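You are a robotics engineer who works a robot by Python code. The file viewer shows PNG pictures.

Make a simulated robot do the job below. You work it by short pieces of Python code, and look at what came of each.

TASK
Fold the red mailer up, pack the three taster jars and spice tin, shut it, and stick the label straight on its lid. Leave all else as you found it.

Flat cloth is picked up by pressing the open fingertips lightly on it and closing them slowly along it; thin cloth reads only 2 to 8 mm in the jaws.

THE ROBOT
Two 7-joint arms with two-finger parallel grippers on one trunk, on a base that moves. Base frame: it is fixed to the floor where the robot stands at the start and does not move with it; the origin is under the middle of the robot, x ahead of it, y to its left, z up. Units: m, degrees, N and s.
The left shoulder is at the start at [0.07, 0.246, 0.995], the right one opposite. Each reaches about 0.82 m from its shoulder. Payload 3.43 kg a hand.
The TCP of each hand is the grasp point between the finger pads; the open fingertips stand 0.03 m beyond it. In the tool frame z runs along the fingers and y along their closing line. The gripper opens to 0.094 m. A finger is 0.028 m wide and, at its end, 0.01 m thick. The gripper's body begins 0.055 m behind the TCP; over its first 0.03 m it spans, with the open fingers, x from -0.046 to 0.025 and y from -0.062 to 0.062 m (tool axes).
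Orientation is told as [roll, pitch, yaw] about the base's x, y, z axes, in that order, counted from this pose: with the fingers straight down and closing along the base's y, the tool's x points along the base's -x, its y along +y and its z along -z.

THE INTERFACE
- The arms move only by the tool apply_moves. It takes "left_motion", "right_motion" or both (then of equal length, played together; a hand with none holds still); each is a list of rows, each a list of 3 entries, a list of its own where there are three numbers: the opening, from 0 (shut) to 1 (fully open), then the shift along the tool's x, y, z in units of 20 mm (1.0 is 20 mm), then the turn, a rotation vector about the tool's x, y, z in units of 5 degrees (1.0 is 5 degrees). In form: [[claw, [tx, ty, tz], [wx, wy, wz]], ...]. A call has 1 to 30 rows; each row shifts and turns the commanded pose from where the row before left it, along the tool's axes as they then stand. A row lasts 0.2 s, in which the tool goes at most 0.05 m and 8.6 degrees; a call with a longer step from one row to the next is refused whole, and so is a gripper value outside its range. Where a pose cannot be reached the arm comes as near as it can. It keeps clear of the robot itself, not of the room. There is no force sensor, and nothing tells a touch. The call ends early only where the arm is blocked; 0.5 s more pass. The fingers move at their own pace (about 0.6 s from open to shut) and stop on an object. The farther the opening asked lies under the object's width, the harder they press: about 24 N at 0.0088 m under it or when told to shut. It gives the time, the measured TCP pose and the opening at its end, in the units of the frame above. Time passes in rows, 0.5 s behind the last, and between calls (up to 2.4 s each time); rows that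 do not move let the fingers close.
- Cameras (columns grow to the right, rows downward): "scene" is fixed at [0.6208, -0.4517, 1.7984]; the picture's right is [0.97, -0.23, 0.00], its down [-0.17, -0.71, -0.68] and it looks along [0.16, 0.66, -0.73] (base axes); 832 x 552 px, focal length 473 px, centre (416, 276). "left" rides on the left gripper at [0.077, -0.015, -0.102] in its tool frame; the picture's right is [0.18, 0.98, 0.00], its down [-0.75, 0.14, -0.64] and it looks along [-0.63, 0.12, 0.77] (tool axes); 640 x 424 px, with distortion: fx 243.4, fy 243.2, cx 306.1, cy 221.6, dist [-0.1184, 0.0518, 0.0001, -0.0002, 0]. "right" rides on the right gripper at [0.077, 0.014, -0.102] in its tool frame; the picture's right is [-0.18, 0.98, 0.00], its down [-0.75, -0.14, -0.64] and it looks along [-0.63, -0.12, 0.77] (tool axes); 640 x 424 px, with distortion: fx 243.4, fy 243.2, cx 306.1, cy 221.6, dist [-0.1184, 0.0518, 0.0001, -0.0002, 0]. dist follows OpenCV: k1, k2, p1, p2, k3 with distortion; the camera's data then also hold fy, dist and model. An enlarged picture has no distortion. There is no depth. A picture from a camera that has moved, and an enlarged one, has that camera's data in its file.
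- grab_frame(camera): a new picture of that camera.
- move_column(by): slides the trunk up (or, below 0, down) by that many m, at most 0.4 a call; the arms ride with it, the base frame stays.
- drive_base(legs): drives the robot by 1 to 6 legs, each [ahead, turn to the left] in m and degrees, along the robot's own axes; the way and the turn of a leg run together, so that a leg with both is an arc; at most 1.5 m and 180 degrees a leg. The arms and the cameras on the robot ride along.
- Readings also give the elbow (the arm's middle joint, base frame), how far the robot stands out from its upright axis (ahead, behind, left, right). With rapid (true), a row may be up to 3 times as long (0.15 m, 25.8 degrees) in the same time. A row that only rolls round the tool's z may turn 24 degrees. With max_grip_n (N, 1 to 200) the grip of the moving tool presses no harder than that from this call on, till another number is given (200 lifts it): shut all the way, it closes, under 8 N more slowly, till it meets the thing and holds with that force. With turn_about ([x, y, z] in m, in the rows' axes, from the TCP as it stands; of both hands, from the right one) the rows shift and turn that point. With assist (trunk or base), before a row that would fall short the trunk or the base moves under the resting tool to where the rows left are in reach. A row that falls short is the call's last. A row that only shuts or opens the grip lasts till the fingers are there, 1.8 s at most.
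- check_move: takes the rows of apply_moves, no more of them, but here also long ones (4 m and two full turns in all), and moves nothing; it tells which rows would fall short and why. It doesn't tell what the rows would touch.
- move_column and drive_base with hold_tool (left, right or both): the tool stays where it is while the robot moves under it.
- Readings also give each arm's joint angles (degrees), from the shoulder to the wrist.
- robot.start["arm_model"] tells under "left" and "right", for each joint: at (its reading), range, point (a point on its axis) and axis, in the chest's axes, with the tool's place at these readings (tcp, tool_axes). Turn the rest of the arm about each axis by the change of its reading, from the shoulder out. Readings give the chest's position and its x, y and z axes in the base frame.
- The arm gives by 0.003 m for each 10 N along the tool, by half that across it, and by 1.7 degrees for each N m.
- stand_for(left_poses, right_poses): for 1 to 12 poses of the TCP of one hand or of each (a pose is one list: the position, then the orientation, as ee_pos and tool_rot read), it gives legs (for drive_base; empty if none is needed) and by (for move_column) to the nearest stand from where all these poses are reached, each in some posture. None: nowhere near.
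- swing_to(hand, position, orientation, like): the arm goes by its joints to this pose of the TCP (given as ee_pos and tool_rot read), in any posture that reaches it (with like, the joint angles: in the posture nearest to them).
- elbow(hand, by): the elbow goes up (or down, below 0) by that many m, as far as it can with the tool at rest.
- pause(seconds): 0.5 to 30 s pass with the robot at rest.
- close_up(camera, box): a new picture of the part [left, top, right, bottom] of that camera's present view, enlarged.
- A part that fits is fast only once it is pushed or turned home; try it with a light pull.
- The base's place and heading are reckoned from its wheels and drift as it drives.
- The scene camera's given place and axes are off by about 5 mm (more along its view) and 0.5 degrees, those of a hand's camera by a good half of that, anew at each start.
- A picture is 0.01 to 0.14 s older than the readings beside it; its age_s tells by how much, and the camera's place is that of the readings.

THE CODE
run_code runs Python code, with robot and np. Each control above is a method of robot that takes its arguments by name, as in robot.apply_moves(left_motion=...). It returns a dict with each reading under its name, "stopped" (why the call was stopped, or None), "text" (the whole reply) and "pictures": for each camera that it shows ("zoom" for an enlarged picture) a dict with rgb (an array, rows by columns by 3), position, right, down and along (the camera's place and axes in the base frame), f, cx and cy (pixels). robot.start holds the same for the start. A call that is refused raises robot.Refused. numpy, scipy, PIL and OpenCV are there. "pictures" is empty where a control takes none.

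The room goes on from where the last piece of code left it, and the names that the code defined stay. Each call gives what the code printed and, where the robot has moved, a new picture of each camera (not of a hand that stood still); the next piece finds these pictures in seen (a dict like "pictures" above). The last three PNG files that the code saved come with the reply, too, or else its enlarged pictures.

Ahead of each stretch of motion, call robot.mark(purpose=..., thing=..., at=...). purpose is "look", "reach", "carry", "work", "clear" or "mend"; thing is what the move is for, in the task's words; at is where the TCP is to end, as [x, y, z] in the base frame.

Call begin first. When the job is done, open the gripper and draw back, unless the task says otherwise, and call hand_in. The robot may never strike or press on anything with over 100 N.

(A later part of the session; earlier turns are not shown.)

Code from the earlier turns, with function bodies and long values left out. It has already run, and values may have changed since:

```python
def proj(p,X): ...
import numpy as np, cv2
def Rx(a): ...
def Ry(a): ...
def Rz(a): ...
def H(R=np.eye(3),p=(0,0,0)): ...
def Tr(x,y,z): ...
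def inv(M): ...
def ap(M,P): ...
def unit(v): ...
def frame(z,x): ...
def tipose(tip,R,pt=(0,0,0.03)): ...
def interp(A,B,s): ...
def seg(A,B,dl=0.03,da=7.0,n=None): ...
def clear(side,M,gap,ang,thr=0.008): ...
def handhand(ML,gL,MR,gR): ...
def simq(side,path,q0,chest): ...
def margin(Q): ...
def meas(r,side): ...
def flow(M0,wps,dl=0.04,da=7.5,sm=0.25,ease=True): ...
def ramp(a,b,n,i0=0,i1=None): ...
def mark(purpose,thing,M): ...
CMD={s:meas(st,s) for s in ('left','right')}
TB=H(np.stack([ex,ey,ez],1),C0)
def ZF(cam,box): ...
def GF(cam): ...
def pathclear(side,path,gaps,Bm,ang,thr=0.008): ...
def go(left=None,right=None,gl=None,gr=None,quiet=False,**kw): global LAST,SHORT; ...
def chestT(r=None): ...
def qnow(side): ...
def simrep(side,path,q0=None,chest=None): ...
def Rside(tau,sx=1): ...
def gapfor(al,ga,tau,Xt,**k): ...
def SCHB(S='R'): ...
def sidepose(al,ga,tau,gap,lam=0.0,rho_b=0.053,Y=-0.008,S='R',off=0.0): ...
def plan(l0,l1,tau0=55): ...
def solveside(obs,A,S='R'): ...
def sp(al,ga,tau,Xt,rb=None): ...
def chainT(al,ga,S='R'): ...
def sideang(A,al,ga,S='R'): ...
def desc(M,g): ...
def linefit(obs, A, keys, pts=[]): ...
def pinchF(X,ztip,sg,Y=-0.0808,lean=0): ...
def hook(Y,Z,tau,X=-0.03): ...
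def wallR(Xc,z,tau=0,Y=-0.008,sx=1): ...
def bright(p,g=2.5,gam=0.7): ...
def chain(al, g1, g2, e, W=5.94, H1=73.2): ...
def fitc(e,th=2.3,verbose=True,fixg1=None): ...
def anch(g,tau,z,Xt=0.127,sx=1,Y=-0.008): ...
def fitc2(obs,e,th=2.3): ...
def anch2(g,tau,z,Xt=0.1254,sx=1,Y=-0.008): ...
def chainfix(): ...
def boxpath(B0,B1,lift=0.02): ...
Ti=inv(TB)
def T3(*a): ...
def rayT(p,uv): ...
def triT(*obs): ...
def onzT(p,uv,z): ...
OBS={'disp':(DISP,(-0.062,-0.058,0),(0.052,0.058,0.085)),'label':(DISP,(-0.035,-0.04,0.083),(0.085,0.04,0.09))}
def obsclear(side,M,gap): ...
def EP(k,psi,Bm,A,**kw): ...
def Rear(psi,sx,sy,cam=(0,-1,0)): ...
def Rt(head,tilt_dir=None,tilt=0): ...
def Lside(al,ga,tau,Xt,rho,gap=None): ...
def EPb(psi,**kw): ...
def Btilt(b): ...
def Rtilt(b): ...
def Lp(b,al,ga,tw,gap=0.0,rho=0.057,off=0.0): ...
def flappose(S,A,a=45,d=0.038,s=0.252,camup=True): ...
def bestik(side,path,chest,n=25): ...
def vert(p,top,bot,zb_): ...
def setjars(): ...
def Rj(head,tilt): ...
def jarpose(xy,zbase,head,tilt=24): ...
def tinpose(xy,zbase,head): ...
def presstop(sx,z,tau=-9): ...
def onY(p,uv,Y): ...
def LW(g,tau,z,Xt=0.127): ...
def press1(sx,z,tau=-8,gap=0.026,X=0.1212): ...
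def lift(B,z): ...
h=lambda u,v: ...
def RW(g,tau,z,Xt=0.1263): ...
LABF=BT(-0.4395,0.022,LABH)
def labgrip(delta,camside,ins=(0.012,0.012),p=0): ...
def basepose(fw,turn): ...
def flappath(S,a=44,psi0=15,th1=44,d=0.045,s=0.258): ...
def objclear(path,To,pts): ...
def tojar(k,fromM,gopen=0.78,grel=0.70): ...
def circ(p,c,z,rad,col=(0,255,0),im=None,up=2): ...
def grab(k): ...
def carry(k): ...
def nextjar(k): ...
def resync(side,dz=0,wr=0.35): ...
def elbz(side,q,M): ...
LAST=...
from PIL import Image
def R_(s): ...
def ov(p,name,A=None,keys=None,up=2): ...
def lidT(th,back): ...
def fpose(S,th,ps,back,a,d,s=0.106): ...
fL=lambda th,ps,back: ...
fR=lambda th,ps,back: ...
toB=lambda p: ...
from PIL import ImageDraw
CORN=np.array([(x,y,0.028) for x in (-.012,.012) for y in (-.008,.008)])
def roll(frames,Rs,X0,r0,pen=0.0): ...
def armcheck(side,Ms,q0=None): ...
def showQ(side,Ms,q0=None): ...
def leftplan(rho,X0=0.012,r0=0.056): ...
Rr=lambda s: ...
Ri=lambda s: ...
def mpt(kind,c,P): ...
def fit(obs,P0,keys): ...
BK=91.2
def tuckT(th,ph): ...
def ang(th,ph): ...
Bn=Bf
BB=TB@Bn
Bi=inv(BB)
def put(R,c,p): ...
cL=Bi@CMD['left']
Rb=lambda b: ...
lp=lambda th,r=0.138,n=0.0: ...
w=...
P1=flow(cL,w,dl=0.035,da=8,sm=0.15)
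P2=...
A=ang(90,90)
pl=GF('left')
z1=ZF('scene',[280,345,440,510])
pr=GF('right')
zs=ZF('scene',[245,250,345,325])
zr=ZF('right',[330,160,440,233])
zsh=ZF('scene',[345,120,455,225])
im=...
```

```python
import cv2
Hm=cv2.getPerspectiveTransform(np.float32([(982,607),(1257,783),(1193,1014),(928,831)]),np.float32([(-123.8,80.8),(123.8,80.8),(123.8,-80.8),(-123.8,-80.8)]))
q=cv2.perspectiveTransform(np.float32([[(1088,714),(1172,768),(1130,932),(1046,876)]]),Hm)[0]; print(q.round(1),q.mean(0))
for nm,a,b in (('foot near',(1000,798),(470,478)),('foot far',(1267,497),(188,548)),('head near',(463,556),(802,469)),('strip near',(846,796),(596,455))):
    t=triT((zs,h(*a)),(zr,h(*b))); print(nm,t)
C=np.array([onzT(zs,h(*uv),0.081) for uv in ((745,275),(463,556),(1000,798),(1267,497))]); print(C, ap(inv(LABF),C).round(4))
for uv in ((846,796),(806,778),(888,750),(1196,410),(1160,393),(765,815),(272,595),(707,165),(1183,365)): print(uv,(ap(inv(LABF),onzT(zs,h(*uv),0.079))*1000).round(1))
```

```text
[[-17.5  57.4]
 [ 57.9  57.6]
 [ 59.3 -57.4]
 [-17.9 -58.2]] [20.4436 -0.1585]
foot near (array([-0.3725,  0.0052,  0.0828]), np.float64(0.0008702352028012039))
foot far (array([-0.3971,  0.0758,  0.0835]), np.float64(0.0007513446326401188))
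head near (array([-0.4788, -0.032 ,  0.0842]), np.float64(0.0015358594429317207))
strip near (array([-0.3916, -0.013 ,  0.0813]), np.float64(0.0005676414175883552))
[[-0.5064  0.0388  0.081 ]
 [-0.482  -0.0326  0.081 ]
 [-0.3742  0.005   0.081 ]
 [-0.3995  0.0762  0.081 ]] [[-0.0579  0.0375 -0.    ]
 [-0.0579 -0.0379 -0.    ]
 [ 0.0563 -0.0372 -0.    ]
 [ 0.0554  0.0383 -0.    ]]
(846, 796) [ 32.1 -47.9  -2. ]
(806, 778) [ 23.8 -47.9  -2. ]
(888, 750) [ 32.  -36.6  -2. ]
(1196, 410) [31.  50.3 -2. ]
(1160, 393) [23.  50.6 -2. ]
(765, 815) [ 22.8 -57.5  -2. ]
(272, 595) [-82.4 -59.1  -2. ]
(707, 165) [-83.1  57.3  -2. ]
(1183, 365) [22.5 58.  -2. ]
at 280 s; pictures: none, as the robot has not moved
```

```python
C=np.array([onzT(zs,h(*uv),0.083) for uv in ((745,275),(463,556),(1000,798),(1267,497))])
ex=unit((C[2]+C[3])-(C[0]+C[1])); hd=np.degrees(np.arctan2(ex[1],ex[0])); ey=unit((C[0]+C[3])-(C[1]+C[2])); print(hd,np.degrees(np.arctan2(ey[1],ey[0]))-90)
LABF=Tr(*C.mean(0))@H(Rz(19.0)); print((ap(inv(LABF),C)*1000).round(1))
for k in ('in_or','in_tin','in_cr','green'): OBS.pop(k,None)
OBS['disp']=(LABF@Tr(0,0,-0.083),(-0.084,-0.059,0),(0.024,0.059,0.082)); OBS['strip']=(LABF,(0.02,-0.05,-0.005),(0.0325,0.051,-0.001)); OBS['label']=(LABF,(-0.0565,-0.0377,-0.0005),(0.0565,0.0377,0.0005))
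ASH=ang(91.3,90); ASH.update(duL=90,duR=90)
G=tipose((0.0515,-0.0377+0.016,0),frame(np.array([0,1.,0]),np.array([-1.,0,0])))   # TCP in the label frame
Mg=TB@LABF@G; pre=Mg@Tr(0,0,-0.040)
resync('left',dz=0.0); cur=CMD['left']
Ri=lambda s: (Ti@interp(cur,pre,s))[:3,:3]
w=[Tr(0,0,0.030)@cur,TB@tipose((-0.215,-0.115,0.125),Ri(0.4)),TB@tipose((-0.335,-0.075,0.098),Ri(0.9)),pre]
Pl=flow(cur,w,dl=0.04,da=8,sm=0.15); print(len(Pl))
def labplace(X,p,hgt=0.0,Y=0.0):
    "label frame in the box frame: foot to the front, tilted p about its far side edge"
    return Tr(X+0.0377,Y,0.0705+hgt)@H(Ry(p))@Tr(-0.0377,0,0)@H(Rz(-90))
Mp=BB@labplace(0.020,24)@G; print((Bi@Mp).round(3))
up=Tr(0,0,0.05)@TB@LABF@Tr(0.03,0,0)@G
Pc2=flow(Mg,[up,Tr(0,0,0.04)@interp(up,Mp,0.5),Tr(0,0,0.04)@Mp,Mp],dl=0.04,da=8,sm=0.15); print(len(Pc2))
simrep('left',Pl); simrep('left',Pl+seg(pre,Mg)); simrep('left',Pl+seg(pre,Mg)+Pc2)
print(np.round(simq('left',Pl+seg(pre,Mg)+Pc2,qnow('left'),chestT())[0])[::3])
pathclear('left',Pl[1:],0.22,Bn,ASH,0.016); print([obsclear('left',m,0.02) for m in Pl[-4:]+[Mg]]); pathclear('left',Pc2,0.0,Bn,ASH,0.016); print(min(obsclear('left',m,0)[0] for m in Pc2[3:]))
```

```text
19.253833626229287 19.222219299600283
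[[-56.7  37.4   0. ]
 [-56.8 -37.9   0. ]
 [ 57.1 -37.4   0. ]
 [ 56.4  37.9  -0. ]]
11
[[-0.     0.407  0.914 -0.024]
 [ 1.    -0.     0.    -0.051]
 [ 0.     0.914 -0.407  0.107]
 [ 0.     0.     0.     1.   ]]
21
left sim err 0.0000 margin [30 11 95 13 58 52 50] end [ 126  -11   12  122  -80 -112  122] max step 7.0
left sim err 0.0000 margin [30 11 95 13 58 52 50] end [ 125   -6    8  118  -88 -109  118] max step 7.0
left sim err 0.1704 margin [21  0 95 10  0  7  0] end [ 100  -23  -34   84 -164 -156  172] max step 26.0
[[ 126.   12.   52.  115. -106.  -73.   97.]
 [ 138.   10.   45.  128.  -91.  -92.  104.]
 [ 138.   -2.   33.  131.  -81. -106.  115.]
 [ 128.  -12.   15.  124.  -78. -112.  122.]
 [ 125.   -6.    8.  118.  -88. -109.  118.]
 [ 135.   -3.   13.  123.  -98. -104.  107.]
 [ 142.    0.   11.  132. -127.  -95.  102.]
 [ 148.    1.    6.  134. -159.  -80.  101.]
 [ 145.  -23.   -1.  132. -164.  -91.  128.]
 [ 125.  -23.  -18.  120. -164. -133.  158.]
 [ 114.  -23.  -27.  102. -164. -153.  172.]
 [ 100.  -23.  -34.   84. -164. -156.  172.]]
[(0.096, 'tip+', 'disp'), (0.063, 'tip-', 'disp'), (0.027, 'tip-', 'disp'), (0.014, 'tip-', 'strip'), (0.007, 'tip-', 'strip')]
  row 20 [('body', 'front', 3.5), ('tip-', 'lid', 16.0), ('body', 'lid', 6.7), ('body', 'tuck', 7.6), ('body', 'feL', 13.9), ('body', 'duL', 11.5), ('body', 'outL', 12.9), ('body', 'strL', 10.5), ('body', 'inL', 10.5)] table 0.07790000000000001 body
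0.063
at 280 s; pictures: none, as the robot has not moved
```

```python
mark('reach','label',pre)
r=go(left=Pl,gl=ramp(0.0,0.24,len(Pl),2,7))
pl=GF('left'); zl=ZF('left',[200,60,500,260]); z1=ZF('scene',[280,345,440,510])
def ovpts(p,pts,up=2,col=(0,255,0),gam=0.8,im=None):
    if im is None:
        a=p['rgb'].astype(float); im=Image.fromarray((255*(a/255)**gam).astype(np.uint8)); im=im.resize((im.width*up,im.height*up),Image.LANCZOS)
    d=ImageDraw.Draw(im)
    for poly in pts:
        poly=np.array(poly); q=np.vstack([np.linspace(a,b,8) for a,b in zip(poly[:-1],poly[1:])])
        d.line([tuple((np.ravel(proj(p,x))[:2]+0.5)*up-0.5) for x in q],fill=col)
    return im
LC=np.array([(-.0567,.0377,0),(-.0567,-.0377,0),(.0567,-.0377,0),(.0567,.0377,0),(-.0567,.0377,0)])
ovpts(zl,[ap(TB@LABF,LC)]).save('a.png'); ovpts(z1,[]).save('b.png'); ovpts(ZF('right',[150,0,640,230]),[]).save('c.png')
```

```text
left T [-359.6  -49.8   79.2] err(T axes) ee [-0.4 -1.2 -4.5] cam [ 1.2 -0.9 -3.3] deg [-0.1 -0.1 -0.2] gap 0.0233 q [ 125   -9   13  122  -80 -115  123]
t 283.6 chest z 1.0936 stopped None
at 284 s; pictures: scene, left, a.png, b.png, c.png
```

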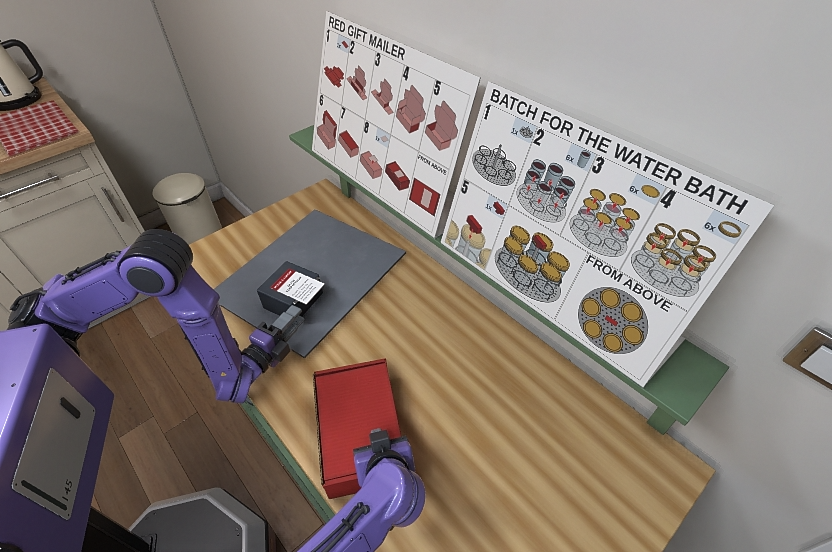

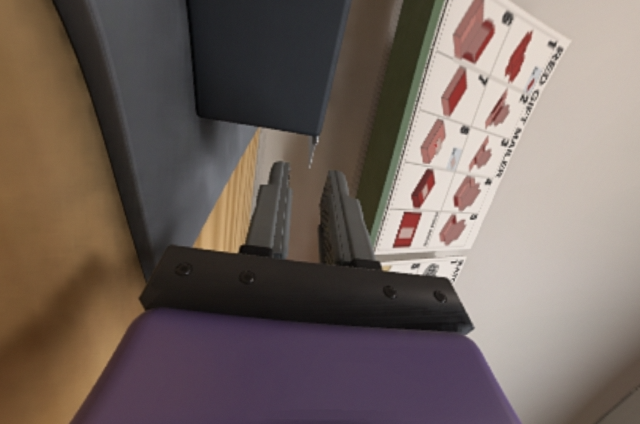

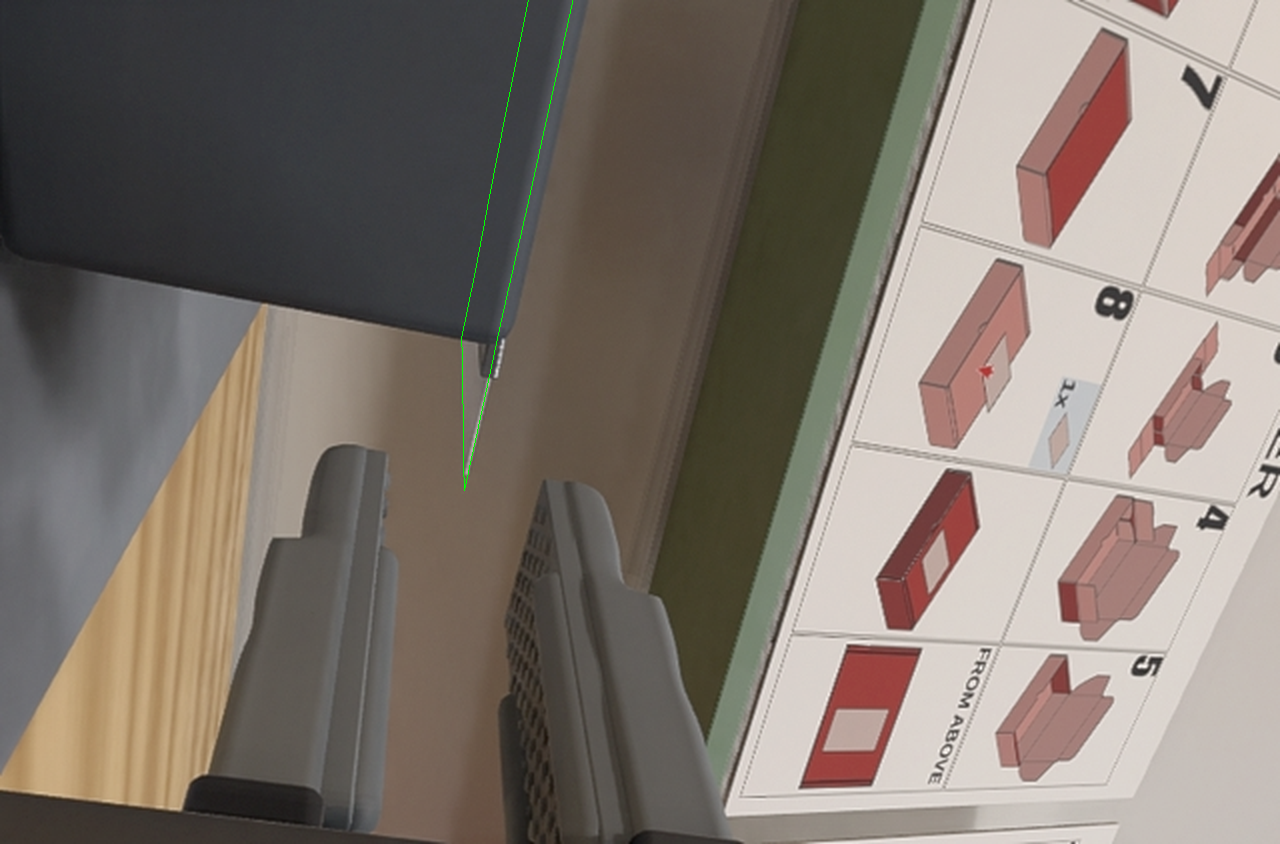

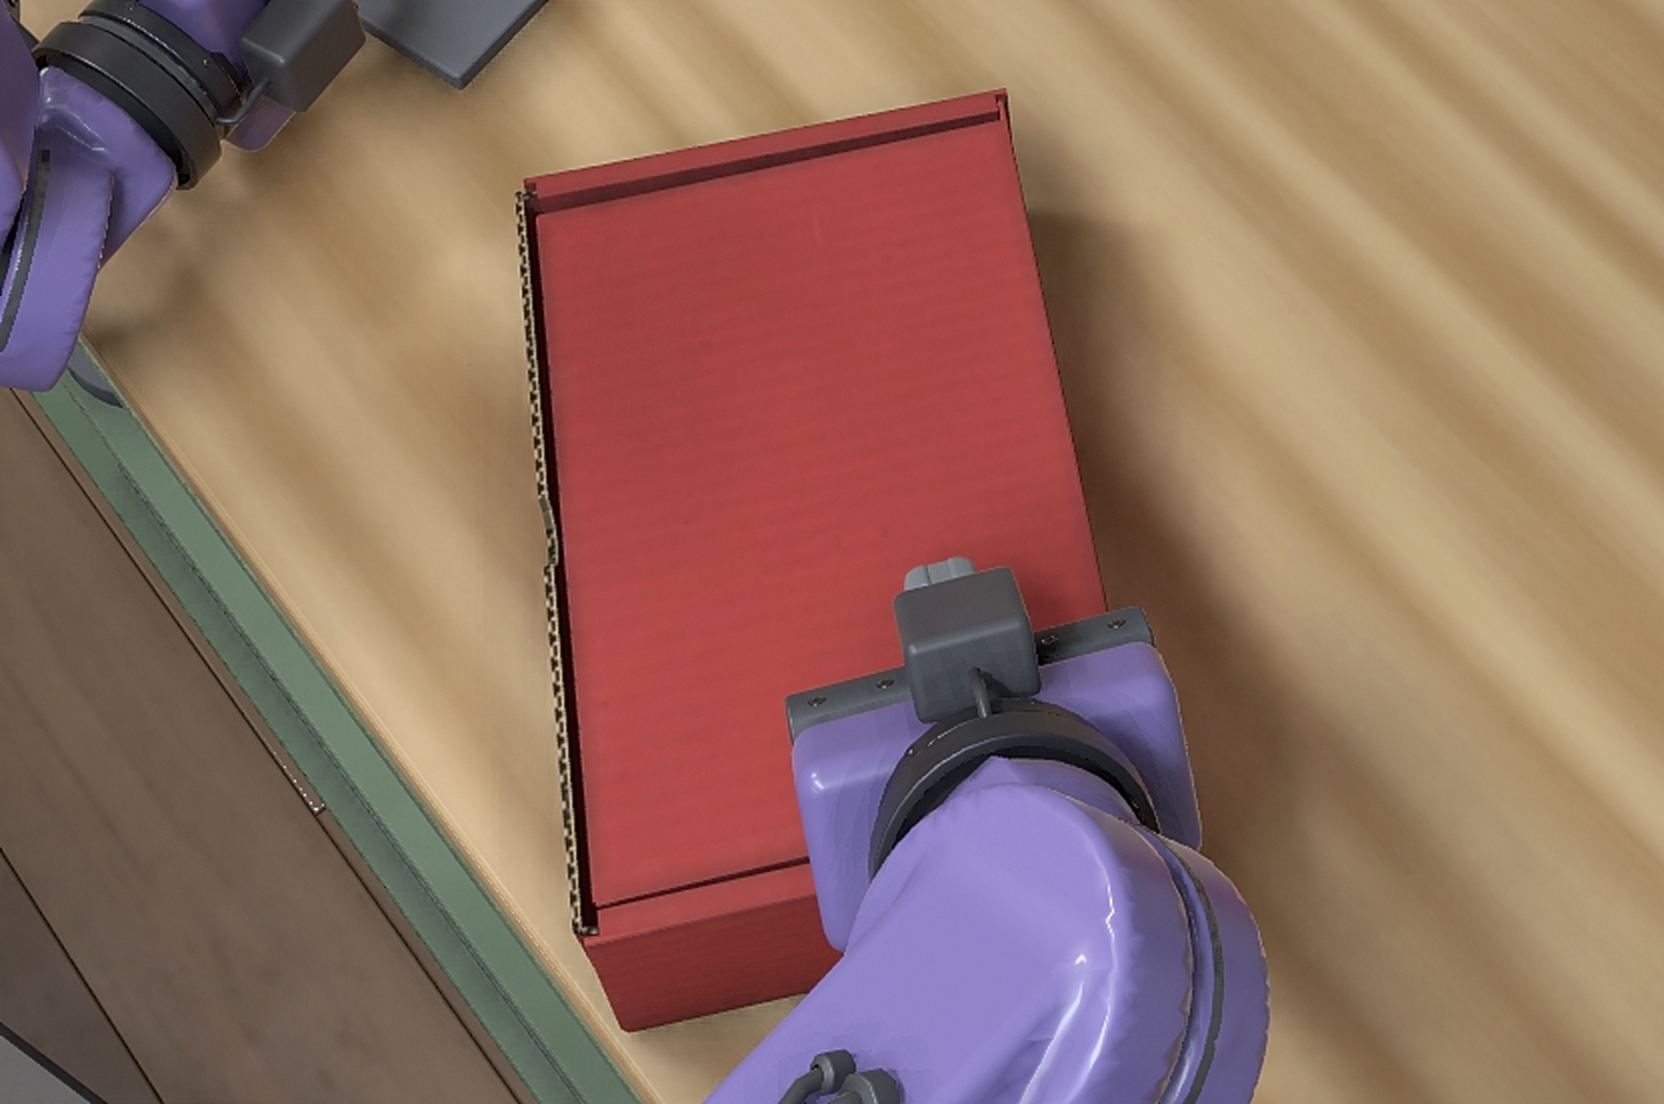

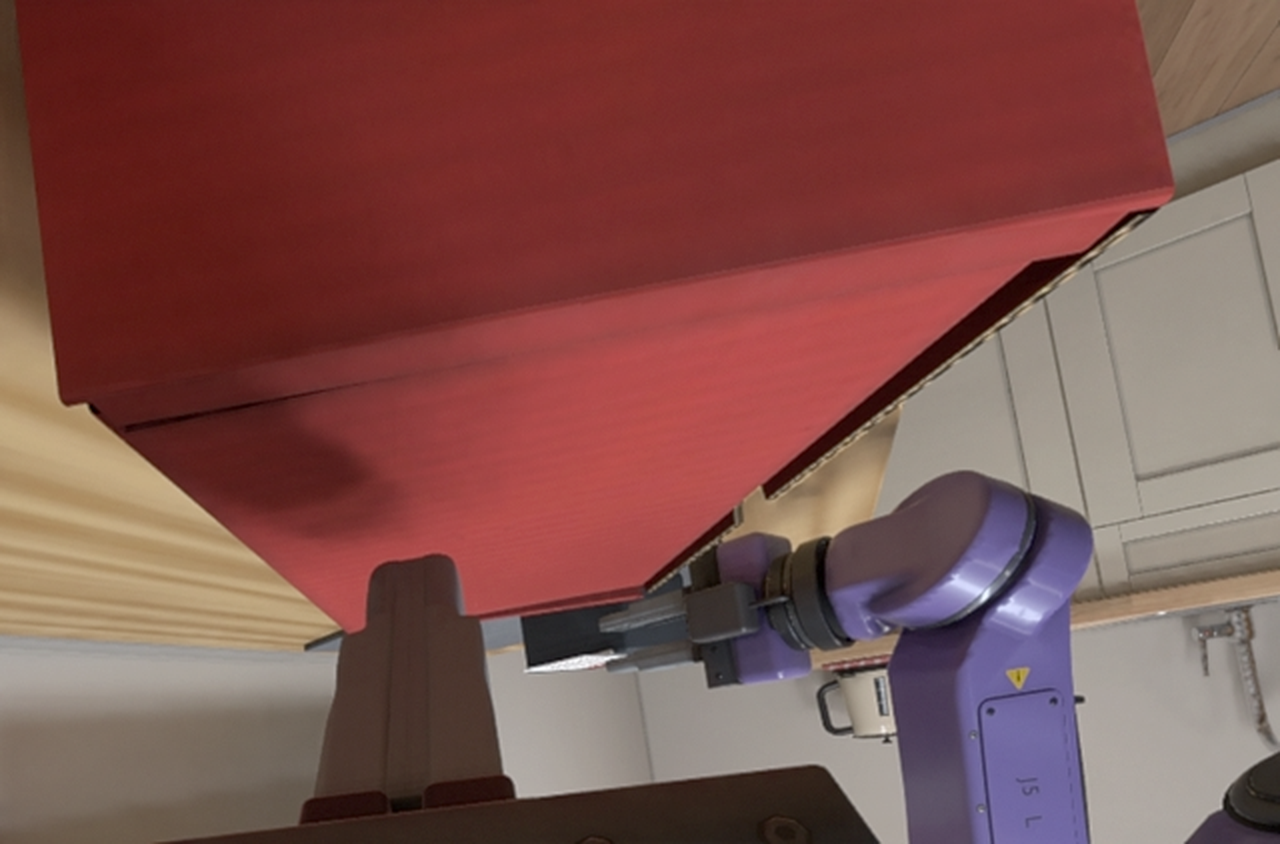

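```python
resync('left'); cur=CMD['left']
G=tipose((0.0505,-0.0377+0.017,0),frame(np.array([0,1.,0]),np.array([-1.,0,0]))); Mg=TB@LABF@G
P=flow(cur,[Mg@Tr(0,0,-0.022),Mg],dl=0.016); n=len(P)
mark('reach','label',Mg)
r=go(left=P+[Mg]*3,gl=[0.24]*(n+1)+[0.1,0.0])
zl=ZF('left',[240,90,400,250]); zs2=ZF('scene',[245,250,345,325]); zr=ZF('right',[345,150,455,223])
ovpts(zl,[]).save('a.png'); ovpts(zs2,[ap(TB@LABF,LC)]).save('b.png'); ovpts(zr,[]).save('c.png')
```

```text
left T [-374.   -10.1   83.7] err(T axes) ee [-0.   0.7  1.5] cam [0.8 0.  0.1] deg [-0.1  0.1 -0.1] gap 0.0 q [ 124   -3   10  119  -89 -112  118]
t 285.5 chest z 1.094 stopped None
at 286 s; pictures: scene, left, a.png, b.png, c.png
```

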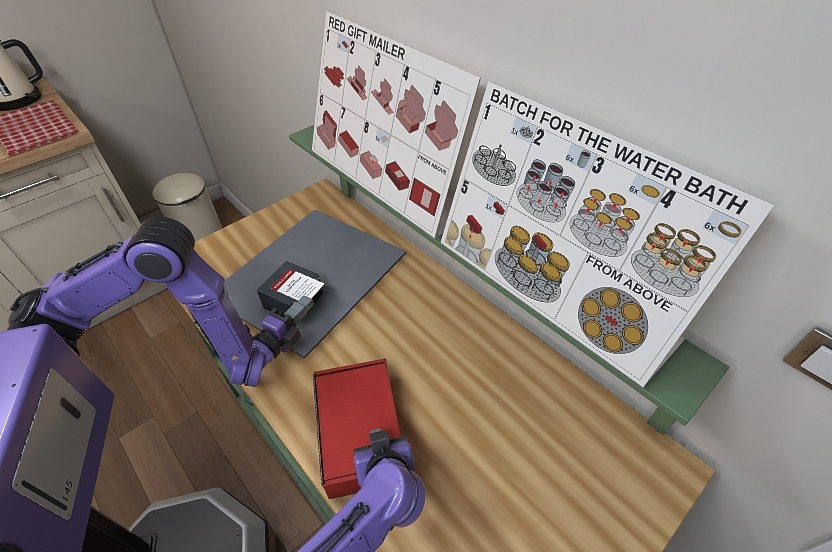

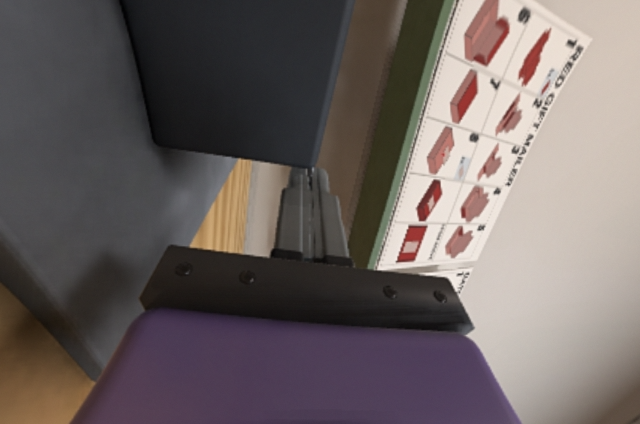

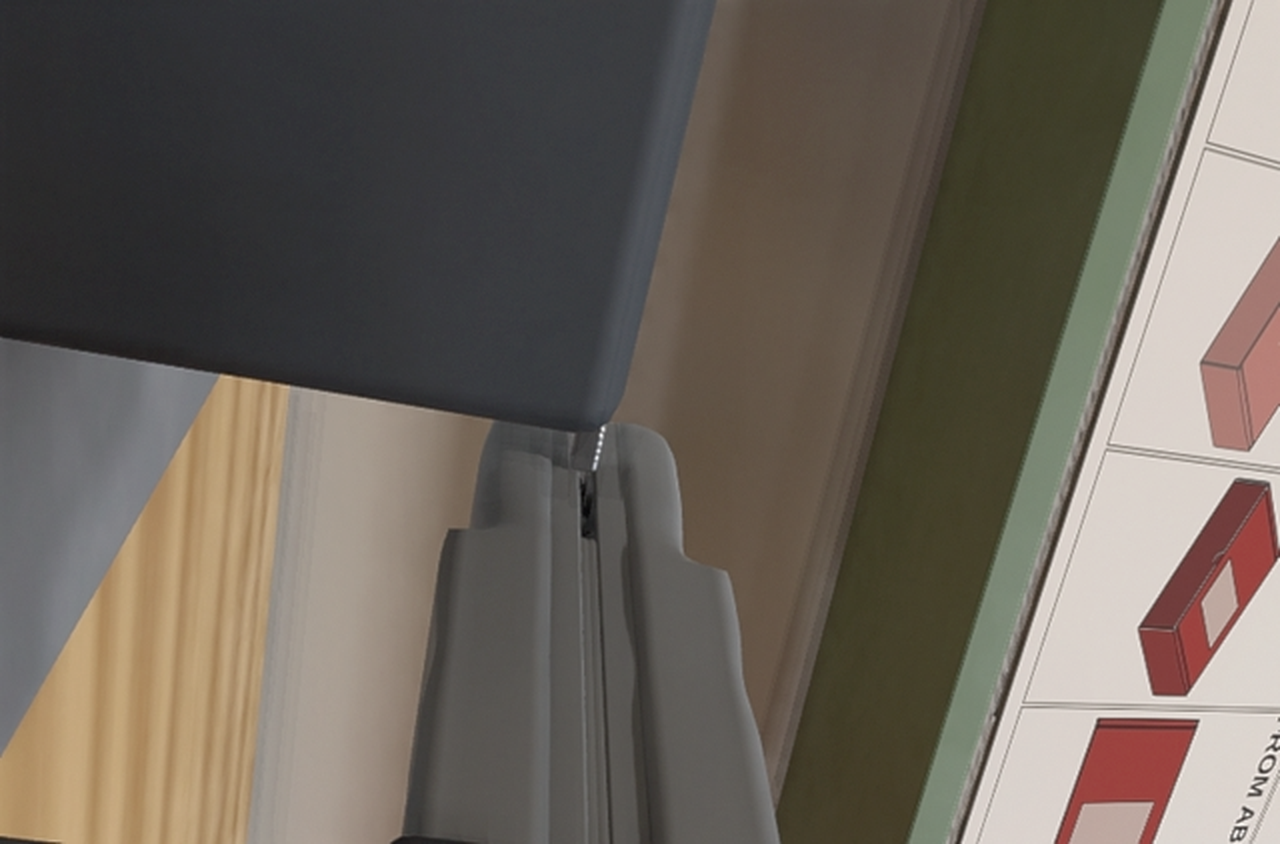

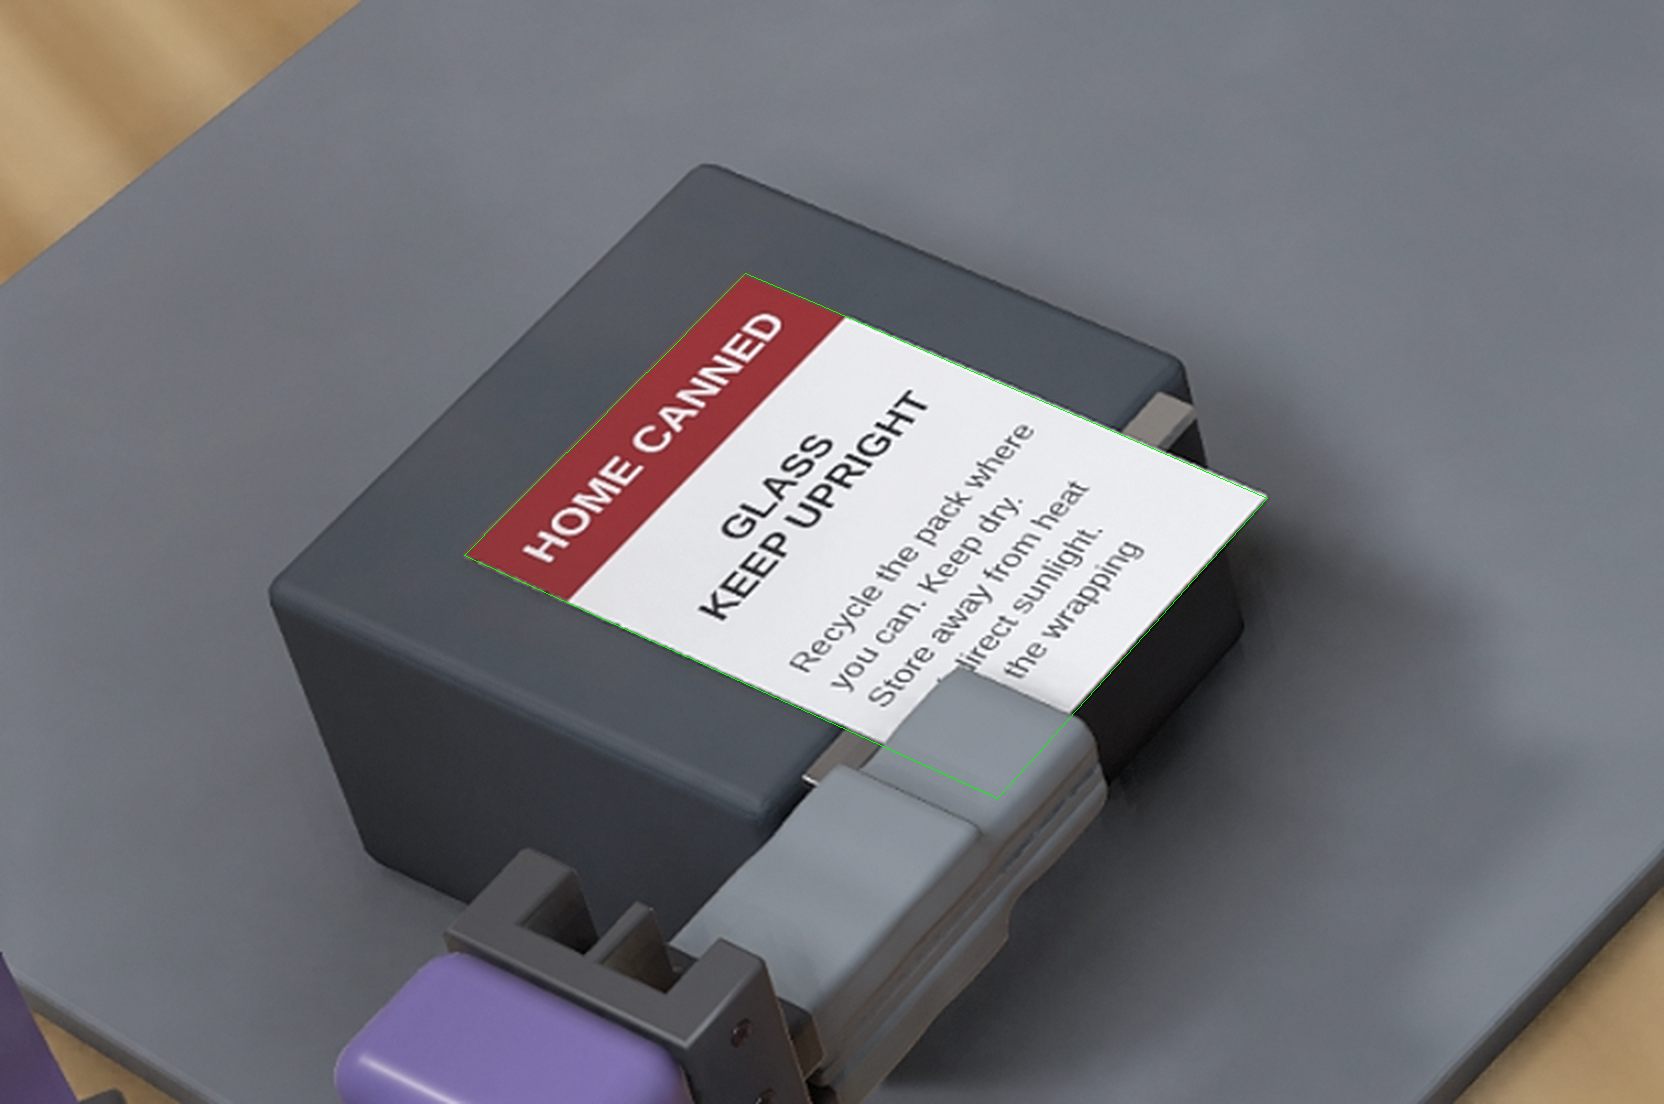

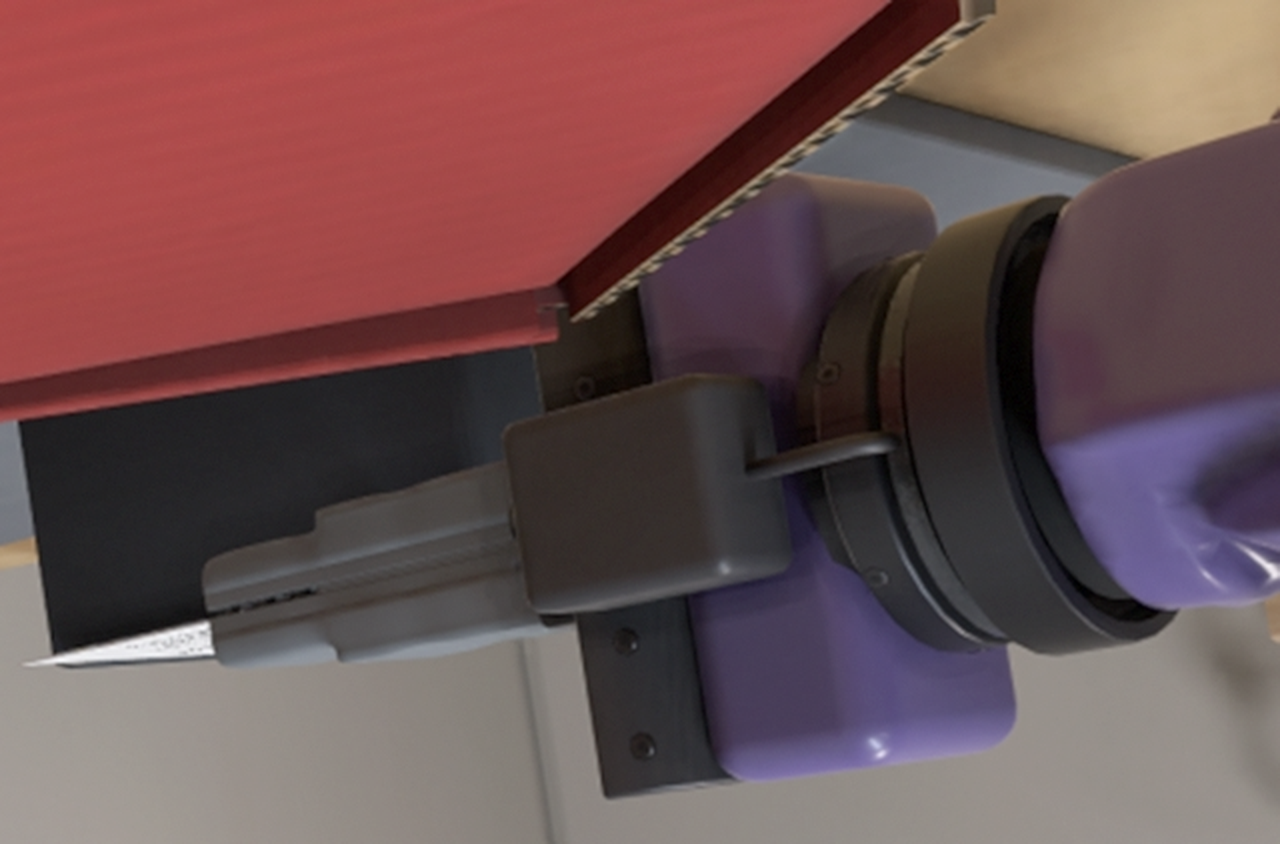

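```python
P=[TB@LABF@Tr(x,0,z)@G for x,z in ((0.0015,0.001),(0.004,0.003),(0.007,0.007),(0.010,0.012),(0.013,0.017))]
mark('work','label',P[-1])
r=go(left=P,gl=0.0)
Lnow=meas(LAST,'left')@inv(G)
zl=ZF('left',[200,0,460,250]); zs2=ZF('scene',[245,245,345,320]); zr=ZF('right',[345,160,455,233])
ovpts(zl,[ap(Lnow,LC)]).save('a.png'); ovpts(zs2,[ap(Lnow,LC)]).save('b.png'); ovpts(zr,[]).save('c.png')
```

```text
left T [-361.2   -7.8   99.9] err(T axes) ee [ 1.  -1.6 -0.1] cam [ 1.  -1.7 -0.1] deg [-0.2 -0.1 -0.2] gap 0.0 q [ 127   -3   11  119  -88 -111  114]
t 286.9 chest z 1.094 stopped None
at 287 s; pictures: scene, left, a.png, b.png, c.png
```

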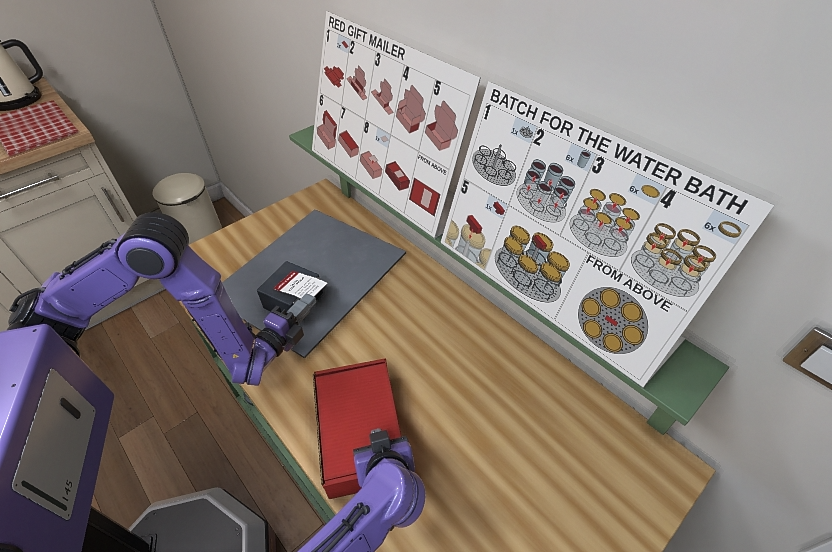

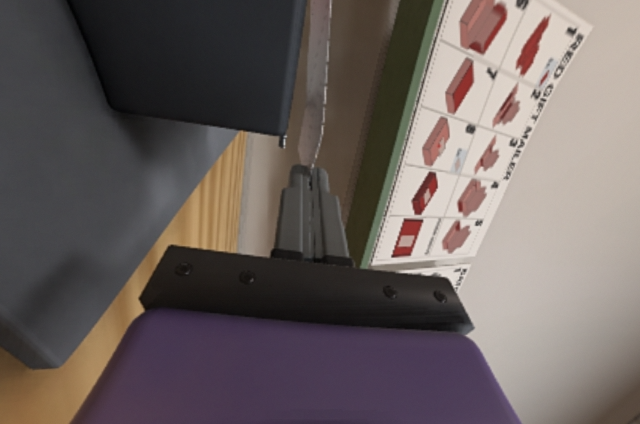

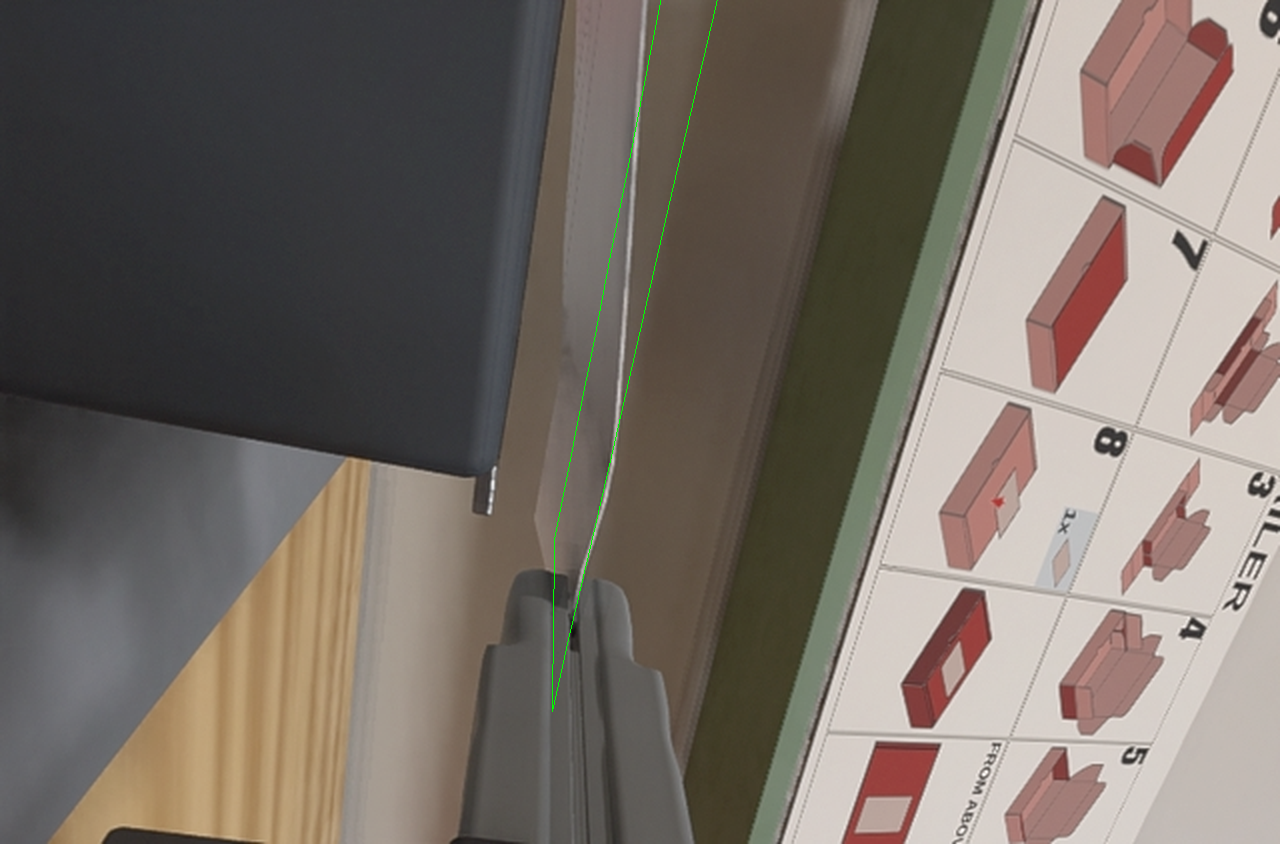

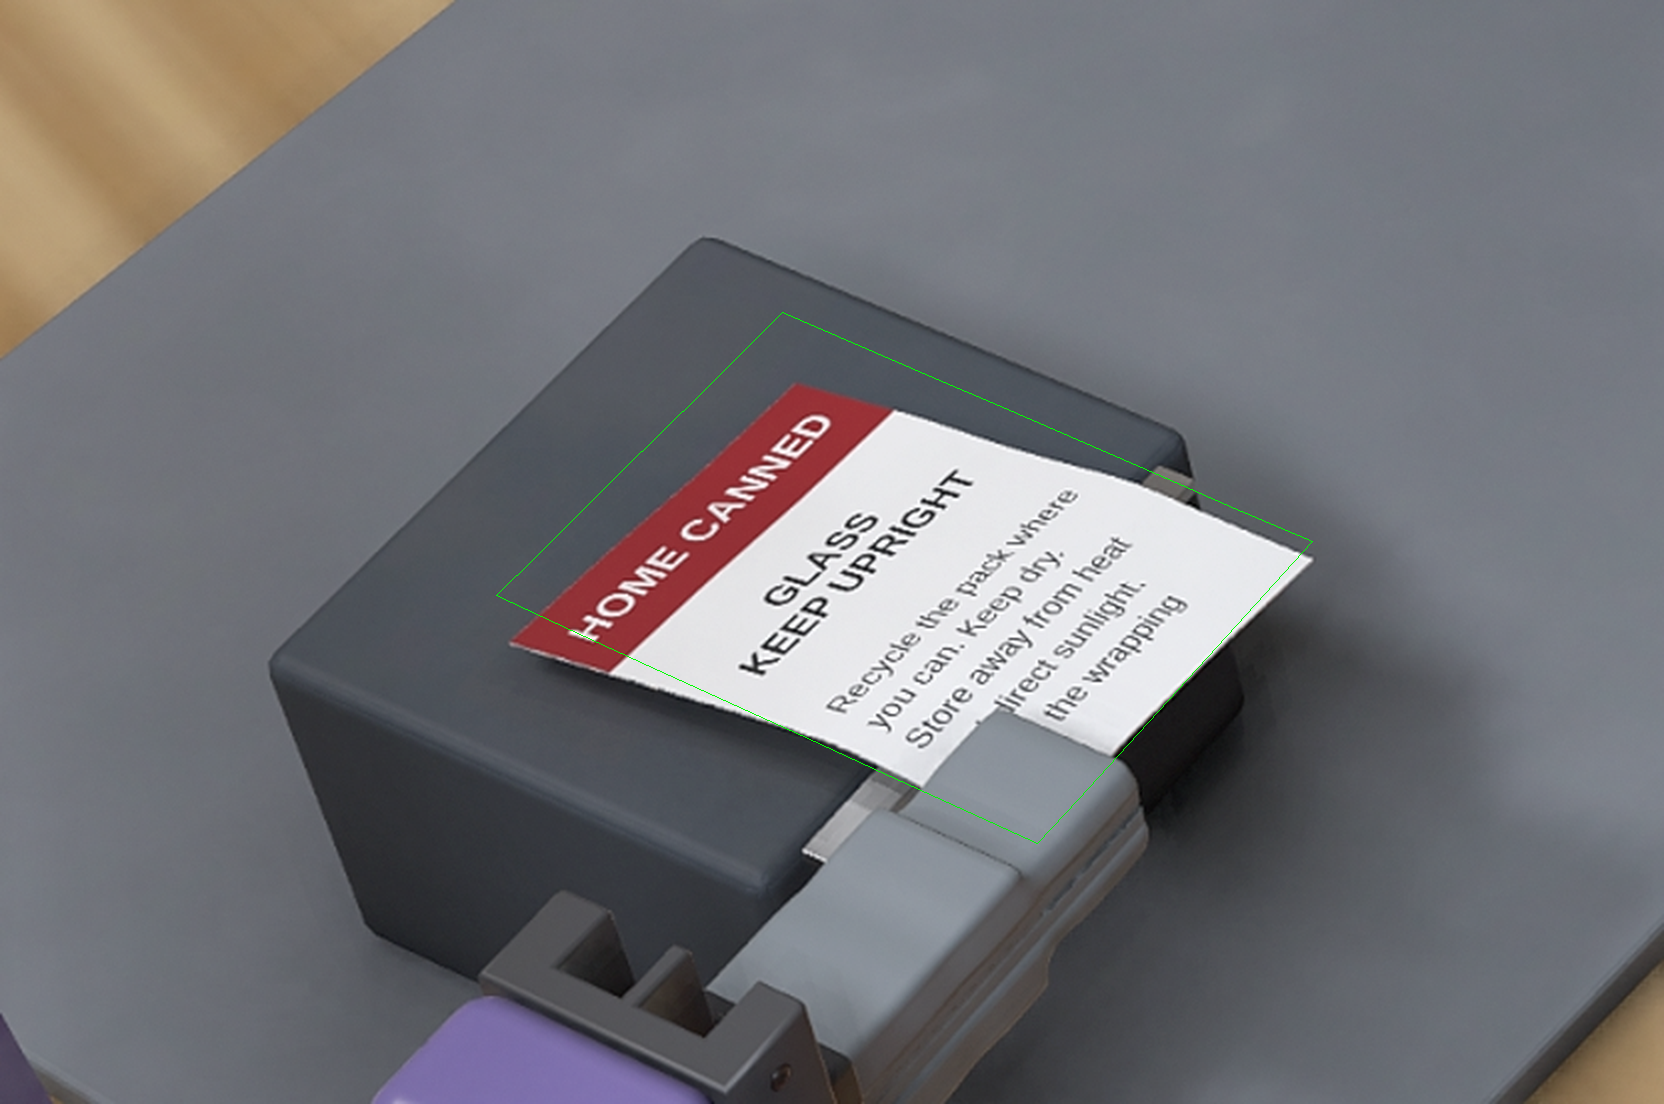

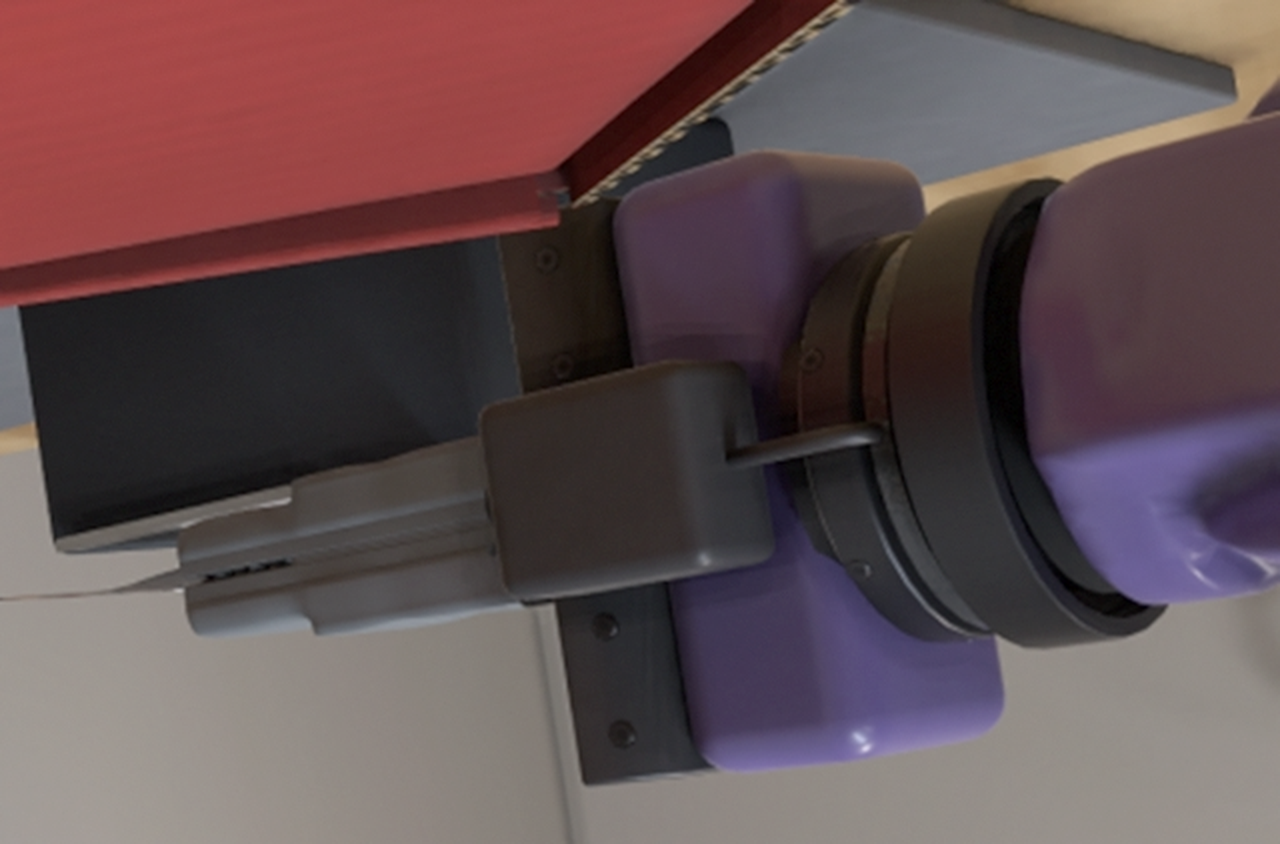

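```python
OBS.pop('label',None)
resync('left'); resync('right')
print('elbows',ap(Ti,np.array(LAST['left_elbow'])),ap(Ti,np.array(LAST['right_elbow'])))
def G2f(cs,y=0.006,ins=0.014): return tipose((0.0567-ins,y,0),frame(np.array([-1.,0,0]),np.array([0,cs*1.,0])))
def layF(p,hgt,Yf=-0.0567,X=0.020):
    "foot-strip label frame in box frame: foot edge at Yf, hgt over the lid, pitched head-down by p"
    return Tr(X,Yf,0.070+hgt)@H(Rx(-p))@Tr(0,0.0567,0)@H(Rz(-90))
def mq(side,path,q0=None):
    o=simq(side,path,qnow(side) if q0 is None else q0,chestT()); Q=np.array(o[0]); return Q,o
res=[]
for (fx,fy,fz) in [(-0.16,-0.16,0.17),(-0.13,-0.17,0.22),(-0.16,-0.20,0.20)]:
  for hL in (45,60,75):
    Lh=TB@Tr(fx,fy,fz)@H(Rz(hL-90))@Tr(-0.0567,0,0)
    PLh=flow(CMD['left'],[Tr(0,0,0.05)@CMD['left']@Tr(-0.03,0,0),Lh@G],dl=0.04,da=8,sm=0.15)
    QL,oL=mq('left',PLh)
    for cs in (1,-1):
        MR=Lh@G2f(cs); preR=MR@Tr(0,0,-0.04)
        PRh=flow(CMD['right'],[Tr(0,0,0.04)@CMD['right']@Tr(0,0,-0.02),preR],dl=0.04,da=8,sm=0.15)+seg(preR,MR)
        QR,oR=mq('right',PRh)
        ML_=BB@layF(10,0.05)@G2f(cs); Pp=flow(MR,[ML_],dl=0.03,da=7)+seg(ML_,BB@layF(10,0.017)@G2f(cs))
        QP,oP=mq('right',Pp,QR[-1])
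        print((fx,fy,fz),hL,cs,'L',len(PLh),int(margin(QL).min()),QL[-1].round().astype(int),'R',len(PRh),int(margin(QR).min()),QR[-1].round().astype(int),'place',len(Pp),int(margin(QP).min()),QP[-1].round().astype(int),round(float(np.max(oP[1])),3))
```

```text
elbows [-0.3835 -0.2261  0.4239] [ 0.1443 -0.4973  0.2712]
(-0.16, -0.16, 0.17) 45 1 L 11 0 [ 145   -8   27  144 -133 -112  118] R 16 25 [  52   43  114  114  -58  -15 -140] place 14 0 [ 111    4   47  114  -15  109 -169] 0.0
(-0.16, -0.16, 0.17) 45 -1 L 11 0 [ 145   -8   27  144 -133 -112  118] R 18 25 [ 69  46  96 114   9  -8 -22] place 14 18 [ 40  21 109 114 -63 100 -46] 0.0
(-0.16, -0.16, 0.17) 60 1 L 9 2 [ 146  -11   40  142 -105 -116  115] R 17 18 [  51   37  120  102  -33  -41 -152] place 16 0 [ 111    4   47  114  -15  109 -169] 0.0
(-0.16, -0.16, 0.17) 60 -1 L 9 2 [ 146  -11   40  142 -105 -116  115] R 17 39 [ 79  42  87 102  14 -33  -9] place 16 18 [ 41  22 107 114 -62 101 -45] 0.0
(-0.16, -0.16, 0.17) 75 1 L 9 5 [ 145  -18   47  132  -81 -119  113] R 17 20 [  55   29  120   88  -19  -66 -151] place 19 0 [ 111    4   47  114  -15  109 -169] 0.0
(-0.16, -0.16, 0.17) 75 -1 L 9 5 [ 145  -18   47  132  -81 -119  113] R 16 53 [ 83  34  84  88  19 -59   2] place 19 19 [ 42  22 107 114 -62 101 -45] 0.0
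(-0.13, -0.17, 0.22) 45 1 L 11 0 [ 154   -1   36  144 -133  -97  101] R 16 23 [  59   49  115  117  -51  -17 -137] place 14 0 [ 111    4   47  114  -15  109 -169] 0.0
(-0.13, -0.17, 0.22) 45 -1 L 11 0 [ 154   -1   36  144 -133  -97  101] R 18 23 [ 80  52  92 117  10 -11 -13] place 14 15 [ 53  24  97 114 -58 107 -40] 0.0
(-0.13, -0.17, 0.22) 60 1 L 10 4 [ 151   -4   48  139 -104 -108  100] R 17 21 [  57   42  122  105  -28  -44 -147] place 16 0 [ 111    4   47  114  -15  109 -169] 0.0
(-0.13, -0.17, 0.22) 60 -1 L 10 4 [ 151   -4   48  139 -104 -108  100] R 17 37 [ 86  47  86 105  15 -37  -2] place 16 17 [ 53  24  98 114 -58 107 -40] 0.0
(-0.13, -0.17, 0.22) 75 1 L 10 10 [ 150  -13   53  128  -79 -116  101] R 17 23 [  60   34  122   90  -14  -68 -146] place 19 0 [ 111    4   47  114  -15  109 -169] 0.0
(-0.13, -0.17, 0.22) 75 -1 L 10 10 [ 150  -13   53  128  -79 -116  101] R 16 53 [ 89  39  84  90  21 -62   8] place 19 17 [ 52  24  98 114 -59 106 -40] 0.0
(-0.16, -0.2, 0.2) 45 1 L 11 0 [ 149  -10   39  144 -119 -113  114] R 16 15 [  60   52  108  124  -61   -8 -133] place 14 0 [ 111    4   47  114  -15  109 -169] 0.0
(-0.16, -0.2, 0.2) 45 -1 L 11 0 [ 149  -10   39  144 -119 -113  114] R 18 15 [ 72  53  96 124   9  -4 -21] place 14 13 [ 46  23 104 114 -61 103 -43] 0.0
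(-0.16, -0.2, 0.2) 60 1 L 10 0 [ 152  -10   51  144  -94 -117  111] R 17 20 [  53   45  120  113  -32  -37 -149] place 16 0 [ 111    4   47  114  -15  109 -169] 0.0
(-0.16, -0.2, 0.2) 60 -1 L 10 0 [ 152  -10   51  144  -94 -117  111] R 17 29 [ 82  50  86 113  13 -30  -8] place 16 14 [ 47  23 103 114 -60 104 -43] 0.0
(-0.16, -0.2, 0.2) 75 1 L 10 6 [ 152  -17   56  134  -71 -121  111] R 17 23 [  56   37  121  100  -18  -61 -149] place 19 0 [ 111    4   47  114  -15  109 -169] 0.0
(-0.16, -0.2, 0.2) 75 -1 L 10 6 [ 152  -17   56  134  -71 -121  111] R 16 44 [ 86  42  83 100  18 -54   2] place 19 15 [ 47  23 103 114 -60 104 -43] 0.0
at 287 s; pictures: none, as the robot has not moved
```

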